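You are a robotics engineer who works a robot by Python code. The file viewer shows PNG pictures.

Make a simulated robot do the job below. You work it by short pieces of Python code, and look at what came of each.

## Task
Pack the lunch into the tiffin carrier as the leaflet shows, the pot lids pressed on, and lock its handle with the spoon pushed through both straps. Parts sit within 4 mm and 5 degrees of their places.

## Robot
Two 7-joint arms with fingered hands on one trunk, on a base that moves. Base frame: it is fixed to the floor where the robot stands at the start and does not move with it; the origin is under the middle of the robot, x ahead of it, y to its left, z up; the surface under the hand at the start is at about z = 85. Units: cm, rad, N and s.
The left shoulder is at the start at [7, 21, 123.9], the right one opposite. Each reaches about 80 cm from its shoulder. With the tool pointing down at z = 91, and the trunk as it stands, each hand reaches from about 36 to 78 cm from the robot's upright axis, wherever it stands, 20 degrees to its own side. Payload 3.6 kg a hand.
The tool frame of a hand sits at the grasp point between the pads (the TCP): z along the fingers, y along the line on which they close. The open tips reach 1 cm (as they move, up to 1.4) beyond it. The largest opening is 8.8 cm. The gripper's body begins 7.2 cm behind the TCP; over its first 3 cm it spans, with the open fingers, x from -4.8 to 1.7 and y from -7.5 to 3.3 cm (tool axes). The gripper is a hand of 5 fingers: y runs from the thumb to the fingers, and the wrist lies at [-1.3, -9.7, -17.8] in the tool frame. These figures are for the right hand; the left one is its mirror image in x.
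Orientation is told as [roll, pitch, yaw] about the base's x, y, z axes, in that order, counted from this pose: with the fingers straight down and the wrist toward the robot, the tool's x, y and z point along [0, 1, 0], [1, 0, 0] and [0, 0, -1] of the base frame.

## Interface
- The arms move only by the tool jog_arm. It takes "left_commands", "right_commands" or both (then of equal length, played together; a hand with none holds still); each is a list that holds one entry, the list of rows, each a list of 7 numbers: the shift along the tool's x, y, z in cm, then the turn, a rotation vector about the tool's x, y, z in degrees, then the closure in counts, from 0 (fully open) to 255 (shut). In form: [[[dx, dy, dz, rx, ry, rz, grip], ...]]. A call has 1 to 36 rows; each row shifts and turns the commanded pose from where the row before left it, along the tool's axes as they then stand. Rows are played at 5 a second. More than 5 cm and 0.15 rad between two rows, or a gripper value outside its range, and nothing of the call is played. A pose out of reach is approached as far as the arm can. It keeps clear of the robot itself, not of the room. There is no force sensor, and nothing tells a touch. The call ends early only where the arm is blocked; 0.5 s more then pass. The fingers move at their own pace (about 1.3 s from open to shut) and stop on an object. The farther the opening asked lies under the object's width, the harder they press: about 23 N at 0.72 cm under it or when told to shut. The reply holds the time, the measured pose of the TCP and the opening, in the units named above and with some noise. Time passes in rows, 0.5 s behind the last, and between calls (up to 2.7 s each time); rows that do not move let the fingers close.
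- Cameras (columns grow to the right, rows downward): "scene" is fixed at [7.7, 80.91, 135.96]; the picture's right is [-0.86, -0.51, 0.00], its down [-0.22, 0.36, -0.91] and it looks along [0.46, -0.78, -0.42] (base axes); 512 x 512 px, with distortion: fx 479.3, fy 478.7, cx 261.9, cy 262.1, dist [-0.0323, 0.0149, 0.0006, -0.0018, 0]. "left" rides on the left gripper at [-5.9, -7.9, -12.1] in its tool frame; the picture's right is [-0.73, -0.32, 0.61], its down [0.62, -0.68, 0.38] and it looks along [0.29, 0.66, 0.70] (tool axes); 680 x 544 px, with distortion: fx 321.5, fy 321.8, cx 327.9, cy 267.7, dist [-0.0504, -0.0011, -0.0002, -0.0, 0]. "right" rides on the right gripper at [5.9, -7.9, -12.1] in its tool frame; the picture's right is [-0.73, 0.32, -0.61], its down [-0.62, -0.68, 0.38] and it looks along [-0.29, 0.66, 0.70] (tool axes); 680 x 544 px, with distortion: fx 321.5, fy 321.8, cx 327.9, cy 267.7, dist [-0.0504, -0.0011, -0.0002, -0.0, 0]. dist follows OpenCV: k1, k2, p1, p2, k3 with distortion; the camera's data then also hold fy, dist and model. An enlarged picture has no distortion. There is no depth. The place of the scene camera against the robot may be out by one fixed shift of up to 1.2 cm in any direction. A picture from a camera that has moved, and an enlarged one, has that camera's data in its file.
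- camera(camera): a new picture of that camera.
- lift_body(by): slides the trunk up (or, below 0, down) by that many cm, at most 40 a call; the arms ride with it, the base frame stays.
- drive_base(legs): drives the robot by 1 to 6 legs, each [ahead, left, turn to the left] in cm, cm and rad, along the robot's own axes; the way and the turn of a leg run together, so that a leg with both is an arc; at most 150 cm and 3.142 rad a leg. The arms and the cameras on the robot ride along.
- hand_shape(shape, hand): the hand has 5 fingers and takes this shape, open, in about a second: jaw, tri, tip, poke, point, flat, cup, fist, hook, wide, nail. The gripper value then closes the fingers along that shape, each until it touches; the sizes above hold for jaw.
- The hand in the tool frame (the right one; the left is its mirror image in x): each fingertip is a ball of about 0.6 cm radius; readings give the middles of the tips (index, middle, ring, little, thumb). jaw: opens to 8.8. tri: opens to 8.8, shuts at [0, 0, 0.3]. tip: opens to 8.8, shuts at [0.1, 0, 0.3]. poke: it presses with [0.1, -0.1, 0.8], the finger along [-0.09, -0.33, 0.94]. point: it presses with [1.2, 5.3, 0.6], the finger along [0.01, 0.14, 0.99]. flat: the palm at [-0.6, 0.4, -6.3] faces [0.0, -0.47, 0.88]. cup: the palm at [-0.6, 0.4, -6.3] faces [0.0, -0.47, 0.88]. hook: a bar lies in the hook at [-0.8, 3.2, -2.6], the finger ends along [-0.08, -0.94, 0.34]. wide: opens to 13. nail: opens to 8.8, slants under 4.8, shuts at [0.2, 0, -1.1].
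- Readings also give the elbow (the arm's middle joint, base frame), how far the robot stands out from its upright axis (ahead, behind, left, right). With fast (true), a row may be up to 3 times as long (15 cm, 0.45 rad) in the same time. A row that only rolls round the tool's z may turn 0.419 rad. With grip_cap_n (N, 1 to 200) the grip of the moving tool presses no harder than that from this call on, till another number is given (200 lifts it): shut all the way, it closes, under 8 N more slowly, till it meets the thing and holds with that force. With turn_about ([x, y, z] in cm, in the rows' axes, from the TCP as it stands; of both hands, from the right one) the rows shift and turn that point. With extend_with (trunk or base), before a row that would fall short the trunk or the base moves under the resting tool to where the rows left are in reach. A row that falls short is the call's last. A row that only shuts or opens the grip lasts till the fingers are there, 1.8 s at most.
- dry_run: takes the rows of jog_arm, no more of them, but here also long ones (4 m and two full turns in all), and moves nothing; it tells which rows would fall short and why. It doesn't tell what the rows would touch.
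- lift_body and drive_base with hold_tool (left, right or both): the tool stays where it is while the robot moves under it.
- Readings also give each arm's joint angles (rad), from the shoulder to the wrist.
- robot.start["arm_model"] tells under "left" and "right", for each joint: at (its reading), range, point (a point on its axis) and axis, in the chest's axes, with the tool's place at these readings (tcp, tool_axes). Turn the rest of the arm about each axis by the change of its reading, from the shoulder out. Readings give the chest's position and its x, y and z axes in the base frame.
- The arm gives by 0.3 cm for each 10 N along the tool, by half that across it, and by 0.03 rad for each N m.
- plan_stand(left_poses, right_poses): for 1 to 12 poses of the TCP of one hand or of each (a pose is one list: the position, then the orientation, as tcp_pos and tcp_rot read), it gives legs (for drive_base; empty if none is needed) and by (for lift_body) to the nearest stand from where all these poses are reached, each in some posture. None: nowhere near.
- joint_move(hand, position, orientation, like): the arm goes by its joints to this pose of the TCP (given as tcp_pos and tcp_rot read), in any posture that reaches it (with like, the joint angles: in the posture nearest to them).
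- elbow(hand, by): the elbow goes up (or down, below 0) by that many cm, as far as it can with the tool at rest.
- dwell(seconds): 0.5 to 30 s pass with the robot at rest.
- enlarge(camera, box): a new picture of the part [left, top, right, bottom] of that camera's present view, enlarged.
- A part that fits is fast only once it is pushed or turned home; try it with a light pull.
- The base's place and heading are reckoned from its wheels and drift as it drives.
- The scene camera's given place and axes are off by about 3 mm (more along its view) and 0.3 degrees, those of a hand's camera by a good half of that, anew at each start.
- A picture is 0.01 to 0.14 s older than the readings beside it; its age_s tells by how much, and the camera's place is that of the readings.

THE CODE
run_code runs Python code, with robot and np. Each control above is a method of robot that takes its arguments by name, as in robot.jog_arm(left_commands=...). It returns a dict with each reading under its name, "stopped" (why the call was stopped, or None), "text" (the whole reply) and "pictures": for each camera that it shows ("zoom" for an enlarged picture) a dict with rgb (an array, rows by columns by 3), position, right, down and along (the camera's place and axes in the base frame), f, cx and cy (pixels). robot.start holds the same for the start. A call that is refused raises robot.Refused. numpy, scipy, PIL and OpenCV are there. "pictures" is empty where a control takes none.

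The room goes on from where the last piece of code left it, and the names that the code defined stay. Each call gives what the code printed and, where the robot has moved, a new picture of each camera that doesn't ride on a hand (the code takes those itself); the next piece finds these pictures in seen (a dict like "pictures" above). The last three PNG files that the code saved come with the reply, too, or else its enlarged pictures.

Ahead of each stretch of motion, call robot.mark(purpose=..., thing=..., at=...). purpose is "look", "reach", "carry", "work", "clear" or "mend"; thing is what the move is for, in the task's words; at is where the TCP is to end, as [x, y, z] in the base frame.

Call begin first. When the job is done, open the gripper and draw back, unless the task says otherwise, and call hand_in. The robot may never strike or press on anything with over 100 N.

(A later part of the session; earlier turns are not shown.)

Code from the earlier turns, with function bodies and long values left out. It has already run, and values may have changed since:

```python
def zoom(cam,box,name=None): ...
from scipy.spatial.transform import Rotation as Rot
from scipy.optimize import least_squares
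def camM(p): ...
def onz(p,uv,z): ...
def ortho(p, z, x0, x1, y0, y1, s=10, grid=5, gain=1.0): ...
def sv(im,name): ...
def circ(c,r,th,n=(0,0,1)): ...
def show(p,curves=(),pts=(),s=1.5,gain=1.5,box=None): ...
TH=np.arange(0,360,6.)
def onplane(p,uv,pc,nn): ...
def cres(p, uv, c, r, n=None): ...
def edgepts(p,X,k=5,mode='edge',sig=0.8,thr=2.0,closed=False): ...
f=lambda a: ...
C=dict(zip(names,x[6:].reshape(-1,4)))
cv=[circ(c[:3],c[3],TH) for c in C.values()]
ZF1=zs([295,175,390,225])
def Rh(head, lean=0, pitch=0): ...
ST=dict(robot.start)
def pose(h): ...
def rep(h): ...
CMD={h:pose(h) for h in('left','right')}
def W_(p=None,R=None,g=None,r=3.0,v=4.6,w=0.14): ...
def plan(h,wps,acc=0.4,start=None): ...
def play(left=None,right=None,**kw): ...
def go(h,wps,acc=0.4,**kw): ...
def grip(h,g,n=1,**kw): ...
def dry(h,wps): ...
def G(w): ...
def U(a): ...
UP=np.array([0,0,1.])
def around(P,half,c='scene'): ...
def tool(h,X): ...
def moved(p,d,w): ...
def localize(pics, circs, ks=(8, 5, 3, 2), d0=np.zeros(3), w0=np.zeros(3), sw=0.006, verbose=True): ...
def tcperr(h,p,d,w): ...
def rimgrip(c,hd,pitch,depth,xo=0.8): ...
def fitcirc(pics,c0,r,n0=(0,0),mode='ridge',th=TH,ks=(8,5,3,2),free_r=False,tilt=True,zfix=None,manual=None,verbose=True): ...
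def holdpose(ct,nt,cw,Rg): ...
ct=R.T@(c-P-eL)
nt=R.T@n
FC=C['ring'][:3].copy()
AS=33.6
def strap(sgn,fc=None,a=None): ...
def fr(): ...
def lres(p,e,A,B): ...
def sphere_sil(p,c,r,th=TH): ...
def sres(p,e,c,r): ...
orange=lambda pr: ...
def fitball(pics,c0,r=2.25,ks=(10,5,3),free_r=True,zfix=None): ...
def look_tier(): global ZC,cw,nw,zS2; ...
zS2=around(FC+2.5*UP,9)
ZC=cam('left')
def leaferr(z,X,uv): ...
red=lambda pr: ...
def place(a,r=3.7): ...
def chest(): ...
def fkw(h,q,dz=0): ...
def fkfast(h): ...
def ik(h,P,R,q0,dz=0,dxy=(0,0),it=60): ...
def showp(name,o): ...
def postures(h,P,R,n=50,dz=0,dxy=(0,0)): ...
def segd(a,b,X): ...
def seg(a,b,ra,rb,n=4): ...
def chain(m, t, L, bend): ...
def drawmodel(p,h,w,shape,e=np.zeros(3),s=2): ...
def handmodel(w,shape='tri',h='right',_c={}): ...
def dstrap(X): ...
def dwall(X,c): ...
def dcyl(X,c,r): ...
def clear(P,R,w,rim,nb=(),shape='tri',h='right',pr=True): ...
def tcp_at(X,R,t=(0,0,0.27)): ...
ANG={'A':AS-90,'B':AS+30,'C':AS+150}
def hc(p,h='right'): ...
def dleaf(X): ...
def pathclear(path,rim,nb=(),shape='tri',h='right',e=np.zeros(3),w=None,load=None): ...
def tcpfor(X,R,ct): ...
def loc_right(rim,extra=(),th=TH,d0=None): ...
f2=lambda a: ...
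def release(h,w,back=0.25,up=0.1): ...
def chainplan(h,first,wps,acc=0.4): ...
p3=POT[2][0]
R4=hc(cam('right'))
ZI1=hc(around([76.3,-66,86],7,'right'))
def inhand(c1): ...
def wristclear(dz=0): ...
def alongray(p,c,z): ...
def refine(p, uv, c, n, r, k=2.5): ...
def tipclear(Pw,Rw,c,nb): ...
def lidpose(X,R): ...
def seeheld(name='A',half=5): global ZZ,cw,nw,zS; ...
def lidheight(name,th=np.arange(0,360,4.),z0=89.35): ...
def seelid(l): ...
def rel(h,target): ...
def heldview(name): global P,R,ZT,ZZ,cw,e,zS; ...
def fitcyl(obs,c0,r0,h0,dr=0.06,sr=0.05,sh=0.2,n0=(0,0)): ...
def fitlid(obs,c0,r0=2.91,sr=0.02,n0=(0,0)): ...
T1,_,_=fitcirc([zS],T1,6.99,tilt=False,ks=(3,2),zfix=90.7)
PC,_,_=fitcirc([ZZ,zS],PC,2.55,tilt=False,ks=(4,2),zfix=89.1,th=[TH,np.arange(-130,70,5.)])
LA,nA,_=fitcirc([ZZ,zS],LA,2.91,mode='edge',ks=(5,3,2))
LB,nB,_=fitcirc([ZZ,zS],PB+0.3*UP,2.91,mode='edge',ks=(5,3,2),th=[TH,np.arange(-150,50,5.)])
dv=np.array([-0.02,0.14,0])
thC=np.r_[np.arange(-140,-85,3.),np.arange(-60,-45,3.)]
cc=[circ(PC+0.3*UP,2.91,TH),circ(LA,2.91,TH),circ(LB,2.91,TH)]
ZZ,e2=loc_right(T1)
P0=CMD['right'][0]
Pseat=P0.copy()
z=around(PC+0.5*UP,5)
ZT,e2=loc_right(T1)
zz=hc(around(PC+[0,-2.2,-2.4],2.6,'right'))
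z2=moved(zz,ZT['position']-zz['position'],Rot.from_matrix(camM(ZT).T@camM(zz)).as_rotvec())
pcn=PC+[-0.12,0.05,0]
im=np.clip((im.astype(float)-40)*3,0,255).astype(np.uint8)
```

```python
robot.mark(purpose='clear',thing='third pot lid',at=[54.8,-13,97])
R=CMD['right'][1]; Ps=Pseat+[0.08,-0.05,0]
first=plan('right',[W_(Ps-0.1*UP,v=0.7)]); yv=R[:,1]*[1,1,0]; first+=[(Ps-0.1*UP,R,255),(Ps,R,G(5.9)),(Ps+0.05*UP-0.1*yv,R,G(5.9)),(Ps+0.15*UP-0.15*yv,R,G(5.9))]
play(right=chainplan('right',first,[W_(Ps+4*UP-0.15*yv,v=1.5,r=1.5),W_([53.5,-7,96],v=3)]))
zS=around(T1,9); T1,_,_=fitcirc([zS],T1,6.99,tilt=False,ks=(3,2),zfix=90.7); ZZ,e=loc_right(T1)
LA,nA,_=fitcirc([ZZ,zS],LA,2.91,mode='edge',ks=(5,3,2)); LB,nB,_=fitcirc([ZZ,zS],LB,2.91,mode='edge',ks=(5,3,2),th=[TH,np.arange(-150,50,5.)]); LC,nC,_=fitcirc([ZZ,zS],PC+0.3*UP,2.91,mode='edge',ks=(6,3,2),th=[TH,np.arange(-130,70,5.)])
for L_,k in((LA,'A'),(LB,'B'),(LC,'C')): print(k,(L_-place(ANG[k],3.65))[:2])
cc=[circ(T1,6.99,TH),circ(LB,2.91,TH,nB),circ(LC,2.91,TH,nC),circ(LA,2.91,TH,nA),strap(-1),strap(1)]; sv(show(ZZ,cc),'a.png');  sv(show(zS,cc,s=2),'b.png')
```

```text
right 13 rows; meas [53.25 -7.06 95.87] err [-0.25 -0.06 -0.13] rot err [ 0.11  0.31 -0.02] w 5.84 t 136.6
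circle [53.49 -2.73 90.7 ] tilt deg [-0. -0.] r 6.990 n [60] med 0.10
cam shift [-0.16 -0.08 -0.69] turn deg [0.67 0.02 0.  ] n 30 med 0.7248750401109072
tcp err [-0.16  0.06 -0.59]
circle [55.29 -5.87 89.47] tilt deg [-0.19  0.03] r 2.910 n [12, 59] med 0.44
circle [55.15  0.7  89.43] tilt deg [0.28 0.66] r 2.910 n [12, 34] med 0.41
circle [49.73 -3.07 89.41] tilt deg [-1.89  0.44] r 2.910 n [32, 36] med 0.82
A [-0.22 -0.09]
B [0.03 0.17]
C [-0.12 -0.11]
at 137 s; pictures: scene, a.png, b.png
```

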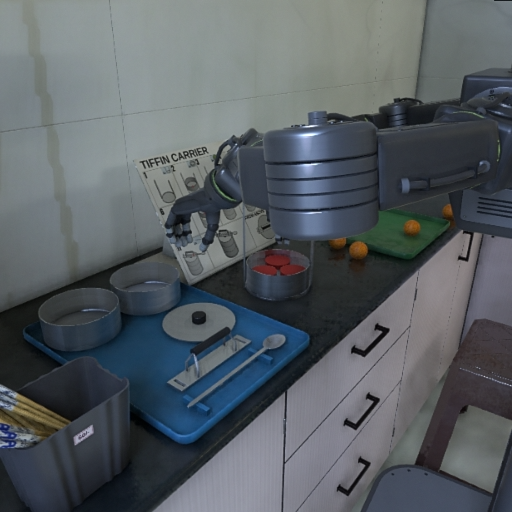

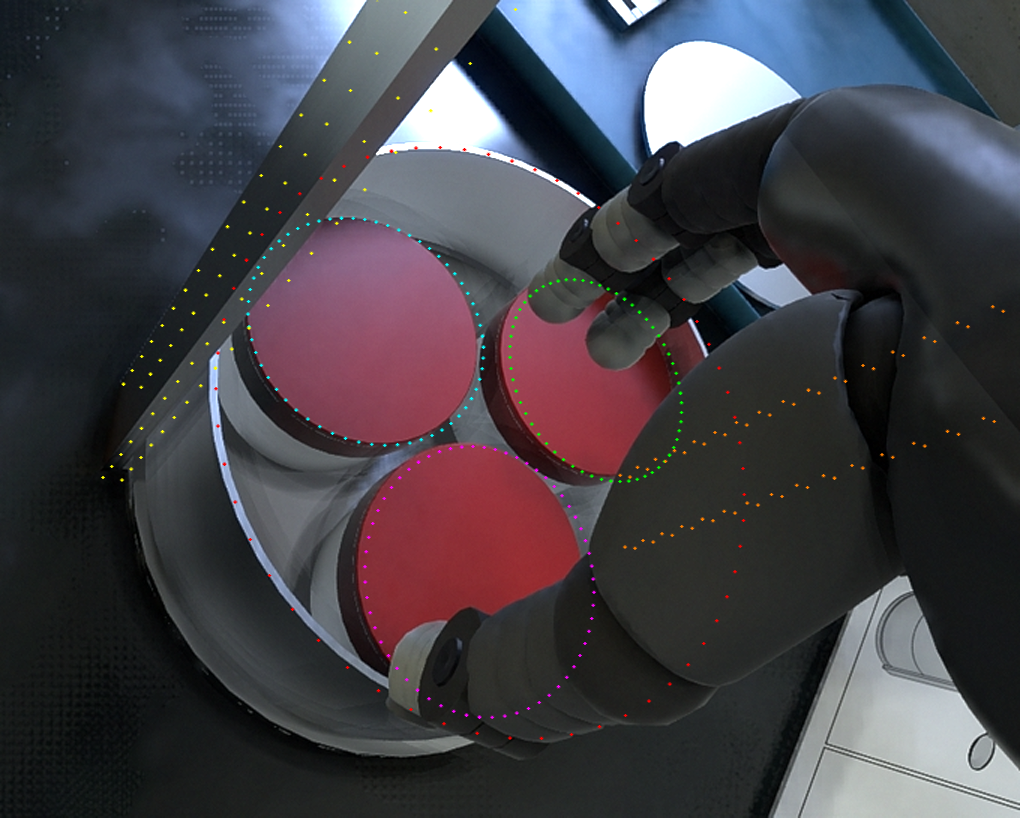

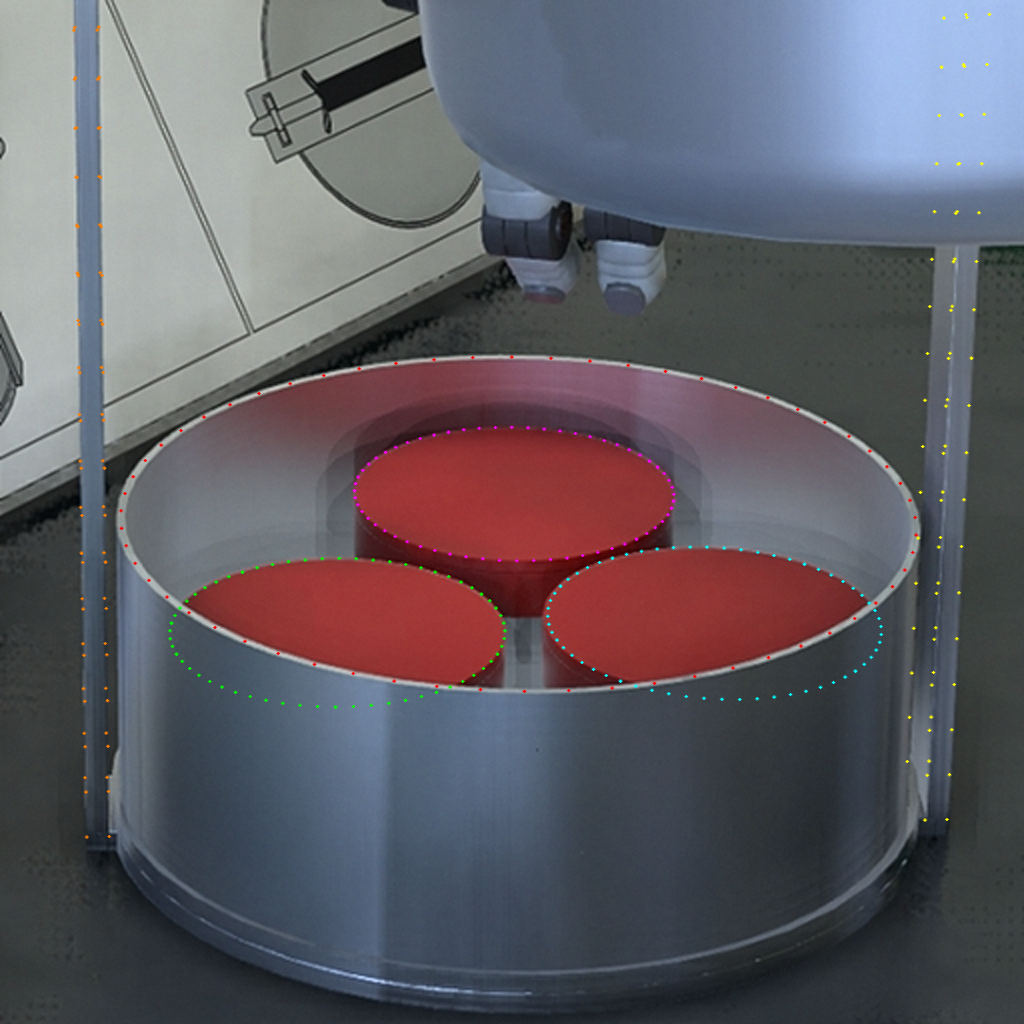

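```python
eP3=p3-np.array([66.38,-63.19,88.75]); eP3=np.array([0.0,-0.2,-0.27])
ZI1m=moved(ZI1,eP3,np.zeros(3)); R4m=moved(R4,eP3,np.zeros(3))
ZF1b=ZF1
eq=f([(325,340),(330,420),(370,490),(440,542),(520,560),(590,530),(622,440),(600,355)])
s=least_squares(lambda x:np.r_[cres(ZI1m,eq,x[:3],x[3]),cres(ZF1b,np.array([(29,232),(45,246),(73,250),(117,233)],float),x[:3],x[3])],[76.3,-66,85.8,2.85]); print(s.x,s.fun); I1=s.x[:3]; RI=s.x[3]
for pts in ([(244,213),(260,224),(288,227),(315,224),(331,214)],[(372,245),(390,256),(417,259),(445,256),(463,246)]):
    s=least_squares(lambda x:cres(ZF1b,np.array(pts,float),np.r_[x,I1[2]],RI),onz(ZF1b,np.mean([pts[0],pts[-1]],0),I1[2])[:2]); print(s.x,s.fun)
print('tray rim',onz(ZI1m,f([(0,445),(300,560),(560,662),(615,710),(638,770)]),86.6),onz(R4m,f([(438,500),(432,650),(421,810)]),86.6))
print('wall',onz(ZI1m,f([(288,2),(880,362)]),84.8))
sv(ortho(R4m,85.8,50,90,-90,-40,18,gain=1.4),'a.png'); sv(show(ZF1b,[circ(I1,RI,TH)],s=2,box=(0,150,512,330)),'b.png')
```

```text
[ 76.32 -65.59  85.79   2.99] [ 3.4  -1.97 -3.57 -0.93  1.91  3.67 -0.53 -5.3   3.93  0.36 -0.86 -2.83]
[ 65.92 -77.7 ] [ 1.25 -1.29 -0.36  1.35  0.73]
[ 56.18 -75.49] [ 1.07 -1.61 -0.65  1.39  0.22]
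tray rim [[ 72.4  -58.14  86.6 ]
 [ 71.95 -62.21  86.6 ]
 [ 71.42 -66.63  86.6 ]
 [ 70.83 -67.68  86.6 ]
 [ 69.91 -68.12  86.6 ]] [[ 68.83 -68.01  86.6 ]
 [ 62.09 -67.45  86.6 ]
 [ 56.56 -66.74  86.6 ]]
wall [[ 84.13 -61.88  84.8 ]
 [ 82.37 -77.2   84.8 ]]
at 137 s; pictures: a.png, b.png
```

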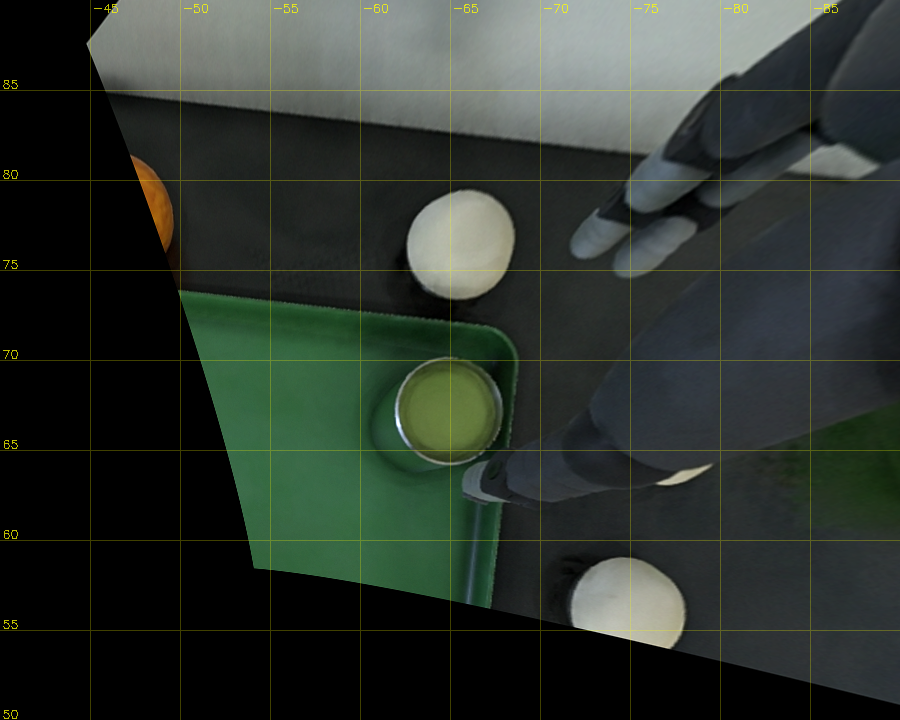

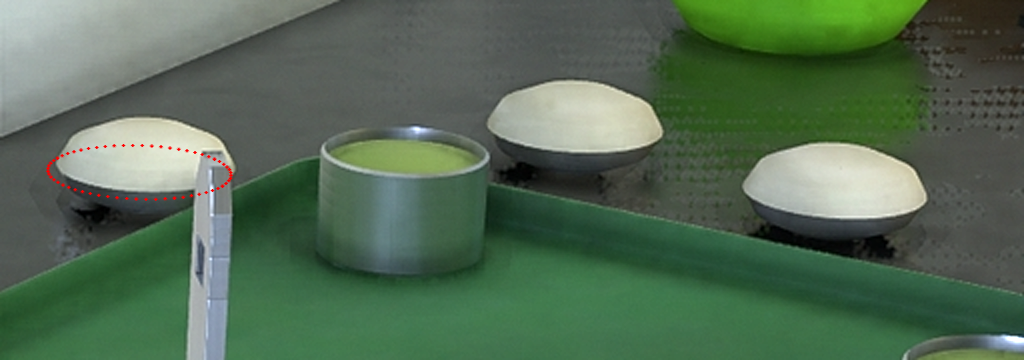

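```python
I1=np.array([76.2,-65.5,86.0]); I2=np.array([65.6,-77.1,86.0]); I3=np.array([55.9,-74.9,86.0])
t2=C['t2'][:3]; eL=np.array([-0.1,0.4,-0.2])
Pl,Rl=rimgrip(t2,-38,18,3.7); Pl=Pl-eL
wl=[W_(Pl+[-3,1,10],Rl,G(2.2),r=3,v=2.5),W_(Pl+6.2*UP,Rl,v=2)]
wr=[W_([55.5,-15,99],Rh(85,-5),r=5),W_([54,-46,116],Rh(5,-18),G(7.4))]
dry('left',wl); dry('right',wr)
robot.mark(purpose='reach',thing='second tier',at=list(Pl))
play(left=plan('left',wl),right=plan('right',wr)); rep('left'); rep('right')
ZZ=zoom('left',[200,0,680,420])
cs=[(t2,6.99,'ridge',TH),(C['lid'][:3],7.06,'edge',TH)]
d,w=localize([ZZ],cs,d0=np.array([-0.2,0.4,-0.2]),ks=(10,6,3,2)); eL=tcperr('left',ZZ,d,w); print(eL)
sv(show(moved(ZZ,d,w),cv+[tool('left',ST['left_fingertips'])+eL]),'a.png')
```

```text
9 x 1 every row is in reach
left fingertips at the last pose, as now bent (base frame): [[68.7, 19.7, 93.9], [69.6, 20.8, 93.9], [70.4, 22.0, 94.2], [71.1, 23.1, 95.2], [66.6, 22.1, 93.0]]
15 x 1 every row is in reach
right fingertips at the last pose, as now bent (base frame): [[57.4, -44.9, 116.0], [57.5, -46.3, 115.5], [53.7, -49.6, 119.8], [53.7, -50.6, 120.0], [50.3, -46.3, 115.8]]
left 15 rows; meas [67.87 21.1  93.77] err [ 0.09 -0.08  0.07] rot err [-0.11 -0.05 -0.  ] w 2.26 t 141.0
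right 15 rows; meas [ 54.05 -46.07 115.97] err [ 0.05 -0.07 -0.03] rot err [ 0.19  0.3  -0.02] w 7.32 t 141.0
left pos [67.87 21.1  93.77] rpy [ -0.06 -18.11 -37.99] w 2.26 q [ 1.35  1.03 -1.77  1.45  2.2  -0.29 -0.81] elb [ 31.21  39.98 119.29] t 141.0
right pos [ 54.05 -46.07 115.97] rpy [18.22  0.29  4.98] w 7.32 q [ 1.58  1.55 -1.29  1.79  1.8  -1.16  0.26] elb [ 16.82 -57.39 124.45] t 141.0
cam shift [-0.1   0.23 -0.14] turn deg [ 0.05 -0.01 -0.14] n 58 med 0.079441296945676
[-0.11  0.21 -0.14]
at 141 s; pictures: scene, a.png
```

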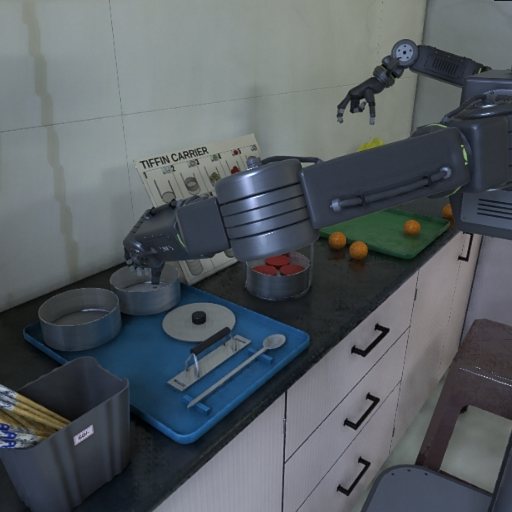

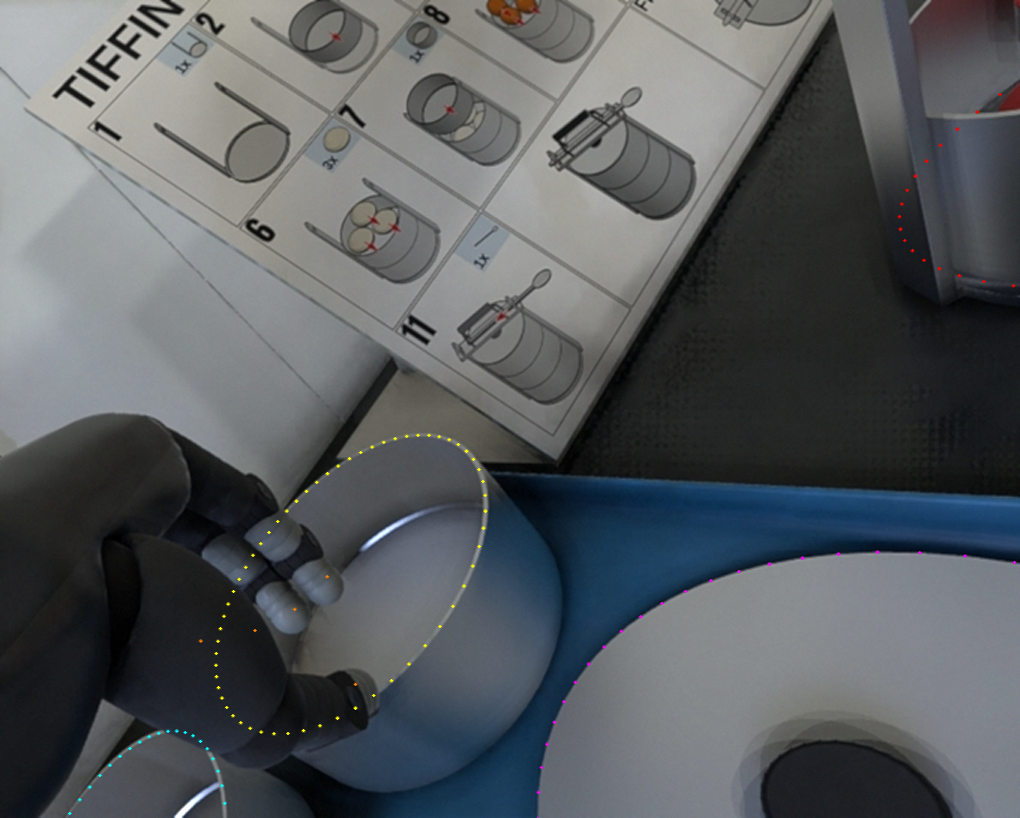

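```python
Pl,Rl=rimgrip(t2,-38,18,3.7,xo=1.25); Pl=rel('left',Pl-eL-0.15*U(-38))
go('left',[W_(Pl+4.5*UP,v=2,r=1),W_(Pl,v=1.8)])
grip('left',255,grip_cap_n=200); print(ST['left_fingertips'])
robot.mark(purpose='carry',thing='second tier',at=[48.8,1.4,92.7])
P0=CMD['left'][0]
go('left',[W_(P0+3*UP+[-0.3,0,0],v=1.5,r=1),W_(P0+[-5,0.5,9.5],v=3)]); print(ST['left_fingertips'])
P,R=pose('left'); cw=P+eL+R@ct; nw=R@nt
zS=around(cw-2*UP,10); ZZ=zoom('left',[200,60,640,460])
d,w=localize([ZZ],[(C['lid'][:3],7.06,'edge',TH),(T1,6.99,'ridge',TH)],d0=d,w0=w,ks=(6,3,2)); eL=tcperr('left',ZZ,d,w); ZZm=moved(ZZ,d,w)
cc=[circ(cw,6.99,TH,nw),circ(cw-5.2*nw,7.06,TH,nw),circ(C['lid'][:3],7.06,TH),circ(T1,6.99,TH)]
sv(show(zS,cc,s=2),'b.png'); sv(show(ZZm,cc),'a.png')
```

```text
left 5 rows; meas [67.28 21.03 87.5 ] err [-0.07 -0.11  0.12] rot err [ 0.03  0.13 -0.23] w 2.26 t 142.5
left 1 rows; meas [67.44 21.08 87.4 ] err [ 0.09 -0.06  0.02] rot err [ 0.08  0.1  -0.16] w 0.14 t 144.1
[[-0.44, 0.44, 0.28], [0.94, 0.33, 0.42], [2.19, 0.7, 0.01], [3.49, 1.76, -0.96], [0.0, -0.67, 0.13]]
left 6 rows; meas [62.24 21.49 97.02] err [-0.11 -0.15  0.14] rot err [ 0.08  0.1  -0.16] w 0.0 t 145.9
[[-0.28, 0.45, 0.32], [1.05, 0.23, 0.26], [2.36, 0.51, -0.04], [3.62, 1.11, -1.07], [-0.12, -0.54, 0.05]]
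cam shift [-0.2   0.35  0.01] turn deg [-0.15 -0.02  0.  ] n 61 med 0.04710244854254474
at 146 s; pictures: scene, b.png, a.png
```

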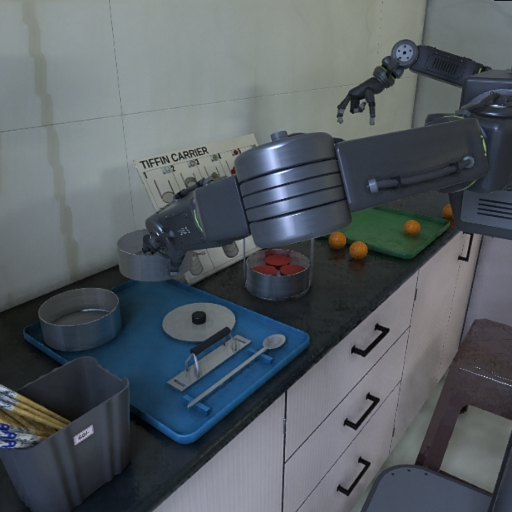

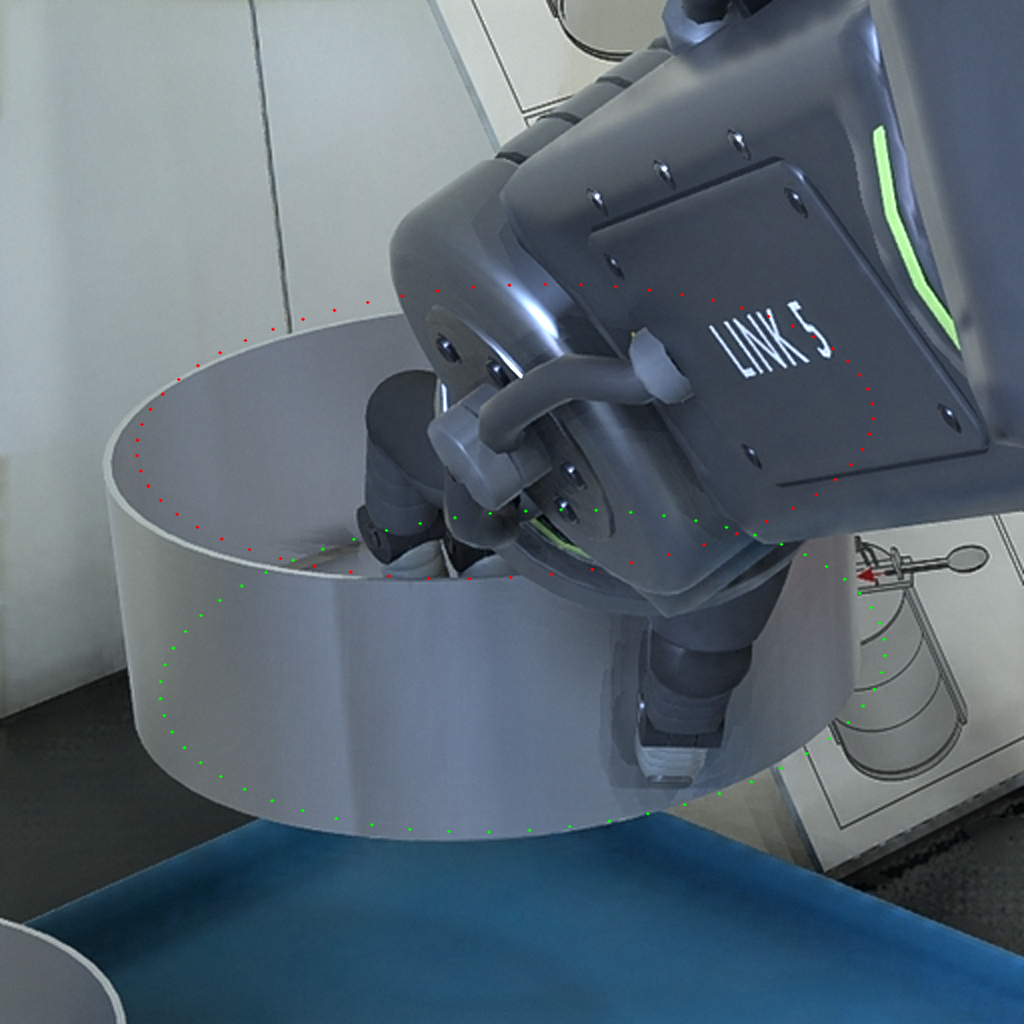

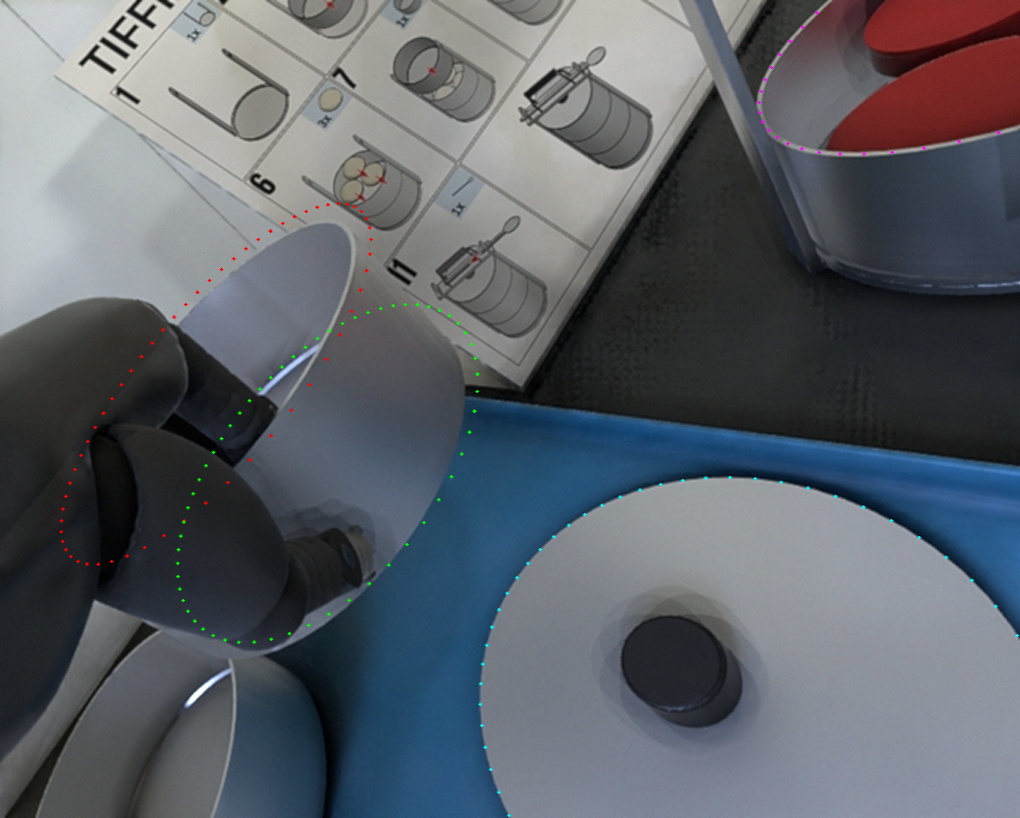

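```python
def fittier(obs,c0):
    c,n,r,h=fitcyl(obs,c0,6.99,5.2,dr=0.07,sr=0.005,sh=0.02)
    ob2=[]
    for p,t,b in obs:
        if t is not None:
            tt=[]
            for u in t:
                X=onplane(p,u[None],c,n)[0]; v=(X-c)/np.linalg.norm(X-c); tv=np.cross(n,v)*0.02
                q=edgepts(p,np.array([X-tv,X,X+tv]),2.5,'ridge',thr=1); tt.append(q.mean(0) if len(q) else u)
            t=np.array(tt)
        ob2.append((p,t,None if b is None else refine(p,b,c-h*n,n,r)))
    return fitcyl(ob2,c,6.99,5.2,dr=0.07,sr=0.005,sh=0.02)
c,n,_,_=fittier([(zS,f2([(108,460),(130,412),(200,364),(290,333),(390,316),(135,516),(200,551),(290,572),(400,579),(500,576)]),f2([(140,735),(200,790),(300,825),(450,841),(600,826),(720,789),(800,748),(845,710)])),(ZZm,f([(190,318),(240,266),(290,233),(330,223),(353,250),(340,305),(310,365),(283,405)]),f([(464,380),(460,440),(430,505),(390,562),(330,620),(270,650),(200,650),(160,630)]))],cw)
P,R=pose('left'); ct=R.T@(c-P-eL); nt=R.T@n; print(ct,nt)
cc=[circ(c,6.99,TH,n),circ(c-5.2*n,7.06,TH,n)]; sv(show(zS,cc,s=1.5),'b.png'); sv(show(ZZm,cc,s=1.2),'a.png')
hd=AS-90; TC=(T1+FC)/2*[1,1,0]
Pa,Ra=holdpose(ct,nt,TC-15*U(hd)+100.3*UP,Rh(hd+6,0,16)); Pb,Rb=holdpose(ct,nt,TC-5.0*U(hd)+98.3*UP,Rh(hd,0,16))
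eL=np.array([-0.24,0.33,-0.07])
wp=[W_(Pa-eL,Ra,r=5),W_(Pb-eL,Rb,v=3)]
for Pq,Rq,g in plan('left',wp): print(Pq,'tier-strap %.1f'%dstrap(circ(Pq+eL+Rq@ct,7.06,TH)).min())
r=dry('left',wp)
```

```text
cyl [ 68.43  19.57 100.44] tilt [-0.75 -0.58] r,h [6.99 5.19] res 1.1580279101648223
cyl [ 68.4   19.59 100.46] tilt [-0.69 -0.35] r,h [6.99 5.18] res 1.0050069938179793
[ 2.18  7.12 -1.29] [-0.01  0.3  -0.95]
[61.28 21.23 96.88] tier-strap 11.7
[58.53 20.16 96.9 ] tier-strap 9.5
[54.42 18.58 96.93] tier-strap 6.8
[50.17 16.94 96.95] tier-strap 5.4
[45.92 15.3  96.98] tier-strap 5.6
[42.16 13.34 96.9 ] tier-strap 6.8
[41.75 10.52 96.39] tier-strap 5.8
[43.34  8.1  95.78] tier-strap 3.6
[44.95  6.   95.24] tier-strap 1.8
[45.6   5.14 95.02] tier-strap 1.2
10 x 1 every row is in reach
left fingertips at the last pose, as now bent (base frame): [[45.6, 4.5, 94.9], [46.7, 5.5, 94.8], [47.7, 6.1, 95.2], [49.0, 6.5, 96.4], [45.3, 5.4, 94.8]]
at 146 s; pictures: scene, b.png, a.png
```

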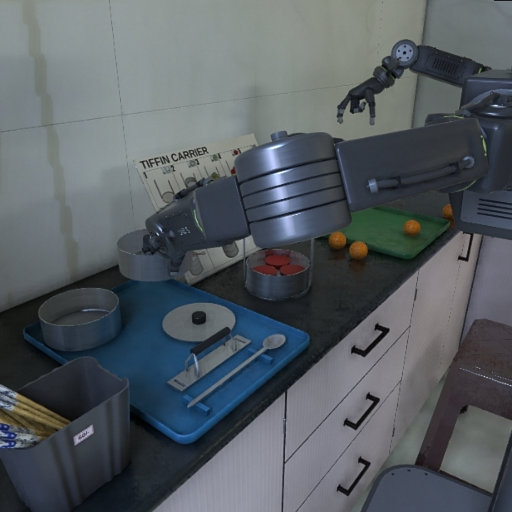

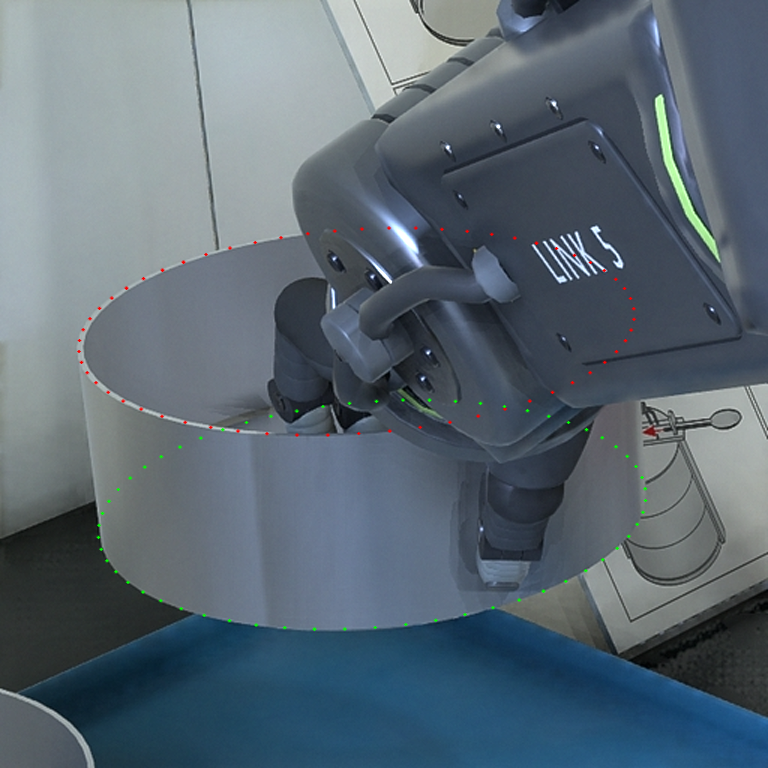

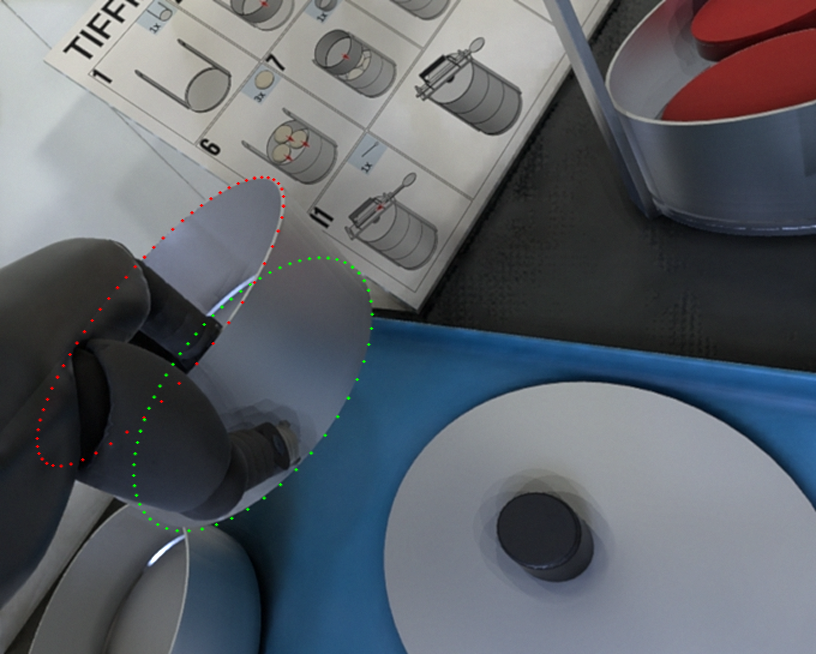

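```python
Pa,Ra=holdpose(ct,nt,TC-13.5*U(hd)+2*U(AS)+100.0*UP,Rh(hd+5,0,16))
wp=[W_(Pa-eL,Ra,r=5),W_(Pb-eL,Rb,v=3)]
print(min(dstrap(circ(Pq+eL+Rq@ct,7.06,TH)).min() for Pq,Rq,g in plan('left',wp)))
go('left',wp); rep('left')
def look_tier(low,box=[250,100,520,440]):
    global cw,nw,zS2,ZC,d,w,eL,P,R
    P,R=pose('left'); ZC=zoom('left',box); cw=P+eL+R@ct; nw=R@nt; print(cw,np.degrees(nw[:2]))
    cc=fr()+[circ(cw,6.99,TH,nw),circ(cw-5.2*nw,7.06,TH,nw),circ(low,6.99,TH)]
    zS2=around(low,10); sv(show(zS2,cc,s=2),'b.png'); sv(show(moved(ZC,d,w),cc),'a.png')
z=zoom('left',[250,200,520,480]); d,w=localize([z],[(FC,7.25,'edge',np.arange(110,230,3.)),(T1,6.99,'ridge',np.arange(190,260,3.))],d0=np.array([-0.25,0.39,-0.08]),w0=np.radians([-0.09,-0.04,-0.2]),ks=(5,3,2),sw=0.002); eL=tcperr('left',z,d,w); print(eL)
look_tier(T1)
```

```text
1.2134398335643004
left 10 rows; meas [45.43  5.07 95.23] err [-0.17 -0.07  0.21] rot err [-0.22  0.05  0.15] w 0.0 t 148.4
left pos [45.43  5.07 95.23] rpy [ -0.92 -17.7  -55.98] w 0.0 q [ 1.39  1.2  -1.95  2.34  0.56 -0.35  0.7 ] elb [ 26.86  43.01 119.88] t 148.4
cam shift [-0.17  0.19 -0.1 ] turn deg [-0.11 -0.05 -0.2 ] n 43 med 0.2936016917567651
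[-0.19  0.13 -0.08]
[50.64  1.13 98.51] [0.05 0.22]
at 148 s; pictures: scene, b.png, a.png
```

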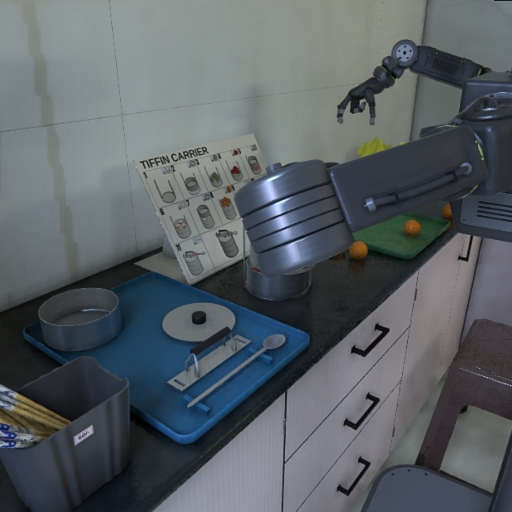

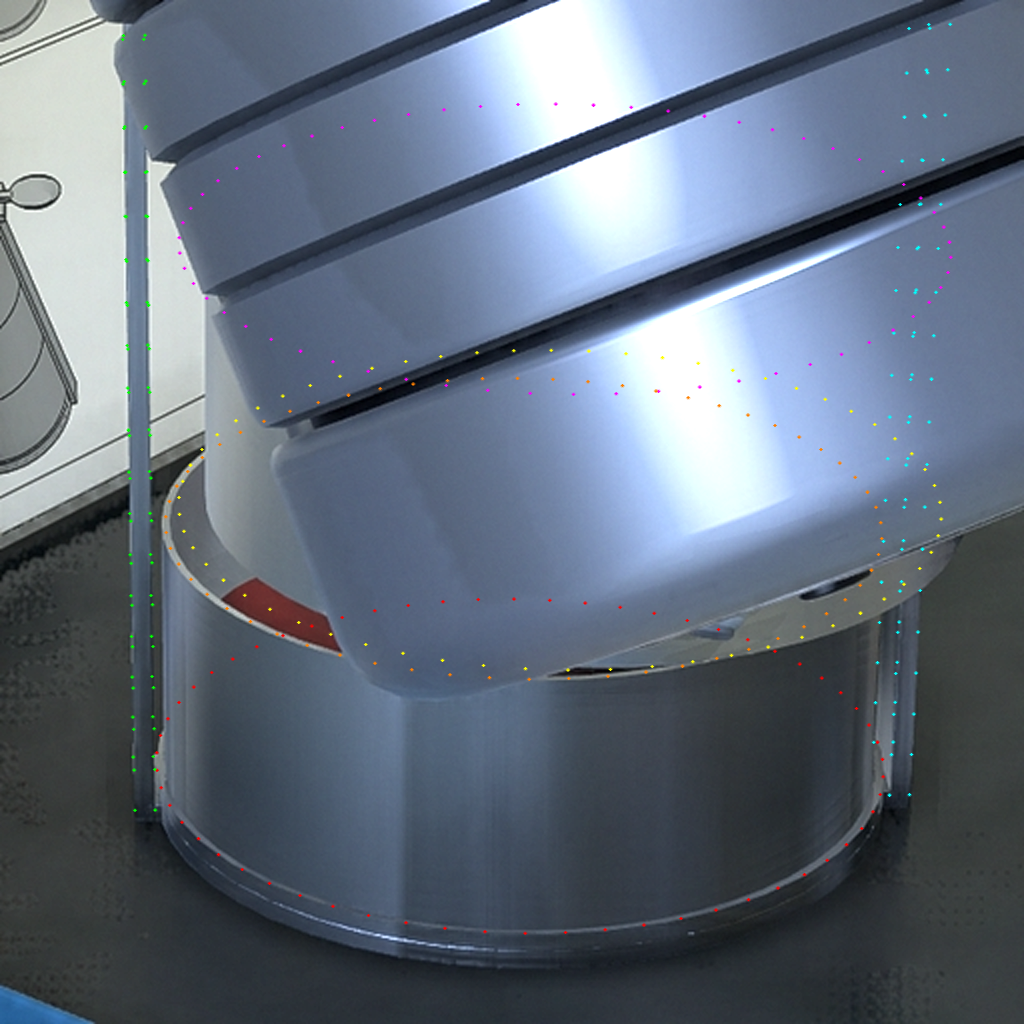

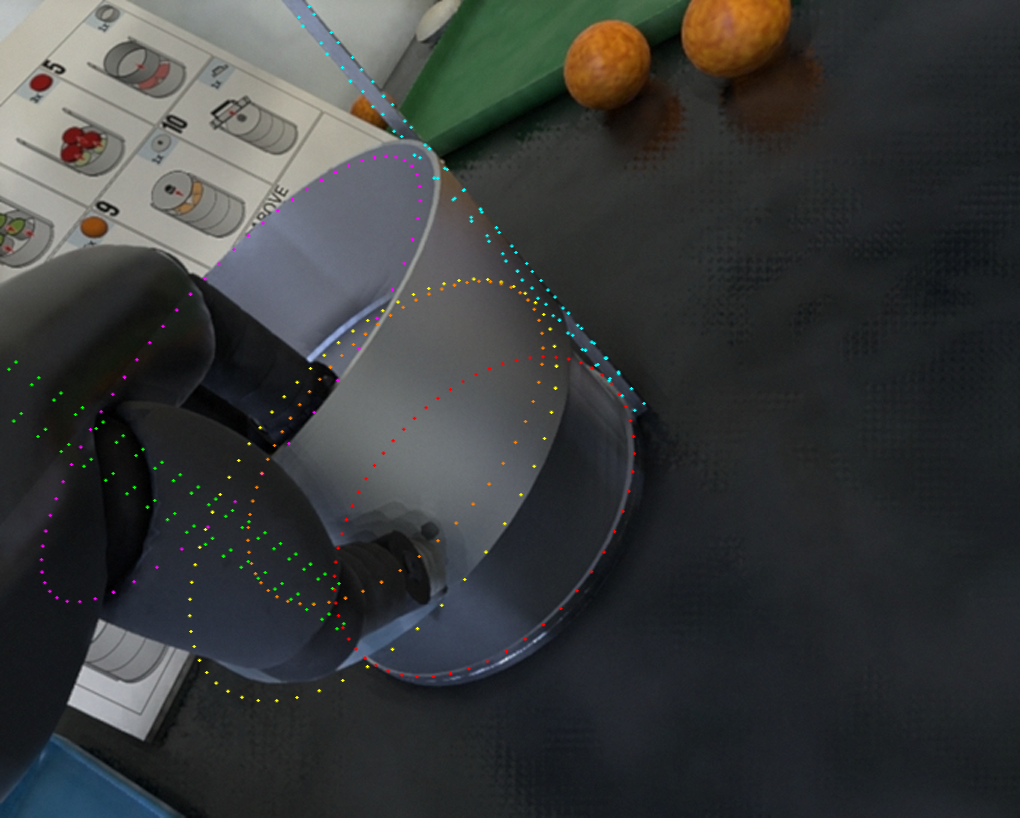

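```python
ZCm=moved(ZC,d,w)
c,n,_,_=fittier([(zS2,None,f2([(208,520),(225,552),(260,580),(322,611)])),(ZCm,f([(205,277),(260,213),(320,168),(380,145),(415,143),(436,175),(425,240),(385,315),(340,378),(292,438)]),f([(569,385),(560,430),(530,490),(490,548),(450,590),(400,632),(340,668),(300,682),(250,679)]))],cw)
ct=R.T@(c-P-eL); nt=R.T@n; print(ct,nt,'along strap line',(c-TC)@U(AS),'across',(c-TC)@U(hd),ST['left_fingertips'])
cc=[circ(c,6.99,TH,n),circ(c-5.2*n,7.06,TH,n)]; sv(show(zS2,cc,s=1.5),'b.png'); sv(show(ZCm,cc,s=1.5),'a.png')
```

```text
cyl [50.31  0.7  98.57] tilt [-0.53  0.15] r,h [6.99 5.22] res 0.9510270080466069
cyl [50.29  0.72 98.58] tilt [-0.49  0.45] r,h [6.99 5.21] res 0.6836762638283364
[ 1.65  7.28 -1.3 ] [-0.02  0.29 -0.96] along strap line -0.7456885834216449 across -4.704030884105256 [[-0.48, 0.34, 0.31], [1.05, 0.23, 0.26], [2.28, 0.46, -0.1], [3.62, 1.11, -1.07], [-0.12, -0.54, 0.05]]
at 148 s; pictures: b.png, a.png
```

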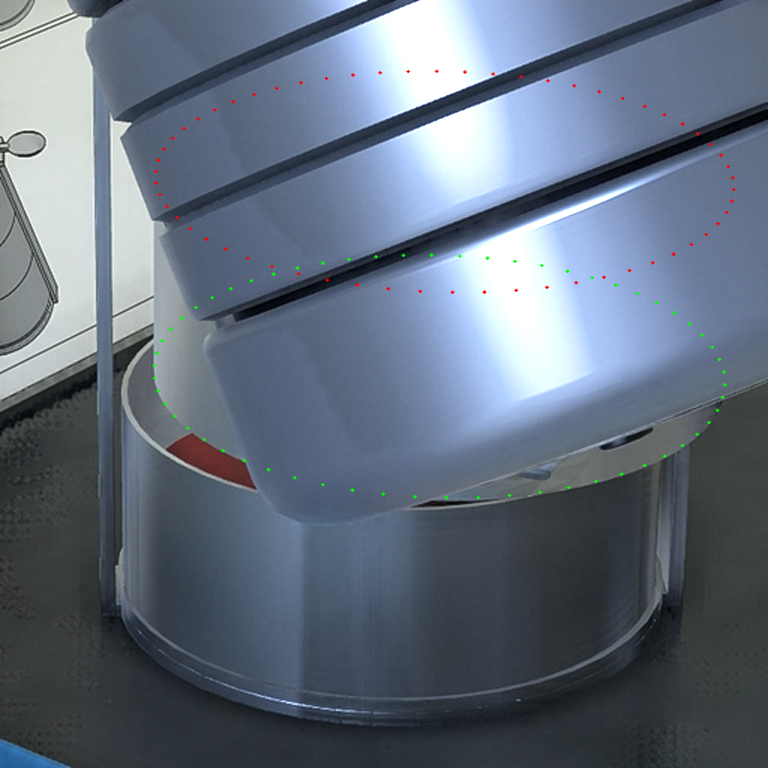

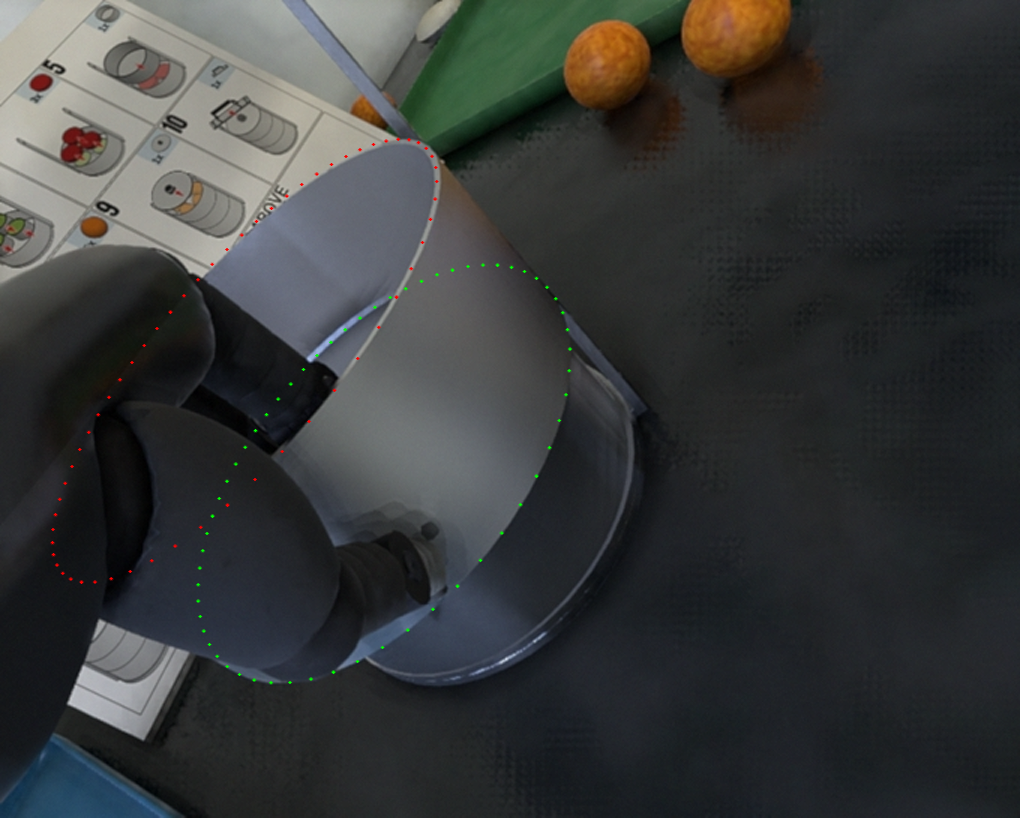

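```python
P0=CMD['left'][0]; dv=(T1-c)*[1,1,0]; da=(dv@U(AS))*U(AS); dc=dv-da
go('left',[W_(P0+da+0.2*dc-0.2*UP,v=1.2,r=0.5),W_(P0+dv-0.9*UP,v=1.6,r=0.6),W_(P0+dv+(96.75-c[2])*UP,v=1.0)])
z=zoom('left',[250,200,520,480]); d,w=localize([z],[(FC,7.25,'edge',np.arange(110,230,3.)),(T1,6.99,'ridge',np.arange(110,215,3.))],d0=d,w0=w,ks=(4,3,2),sw=0.002); eL=tcperr('left',z,d,w); print(eL)
look_tier(T1,[250,130,520,440])
```

```text
left 5 rows; meas [48.81  1.63 93.34] err [ 0.01 -0.06  0.15] rot err [-0.08  0.15  0.04] w 0.0 t 149.8
cam shift [-0.3   0.15 -0.17] turn deg [-0.08 -0.11 -0.2 ] n 74 med 0.37470741434119503
[-0.3   0.1  -0.13]
[53.56 -2.78 96.62] [-0.39  0.31]
at 150 s; pictures: scene, b.png, a.png
```

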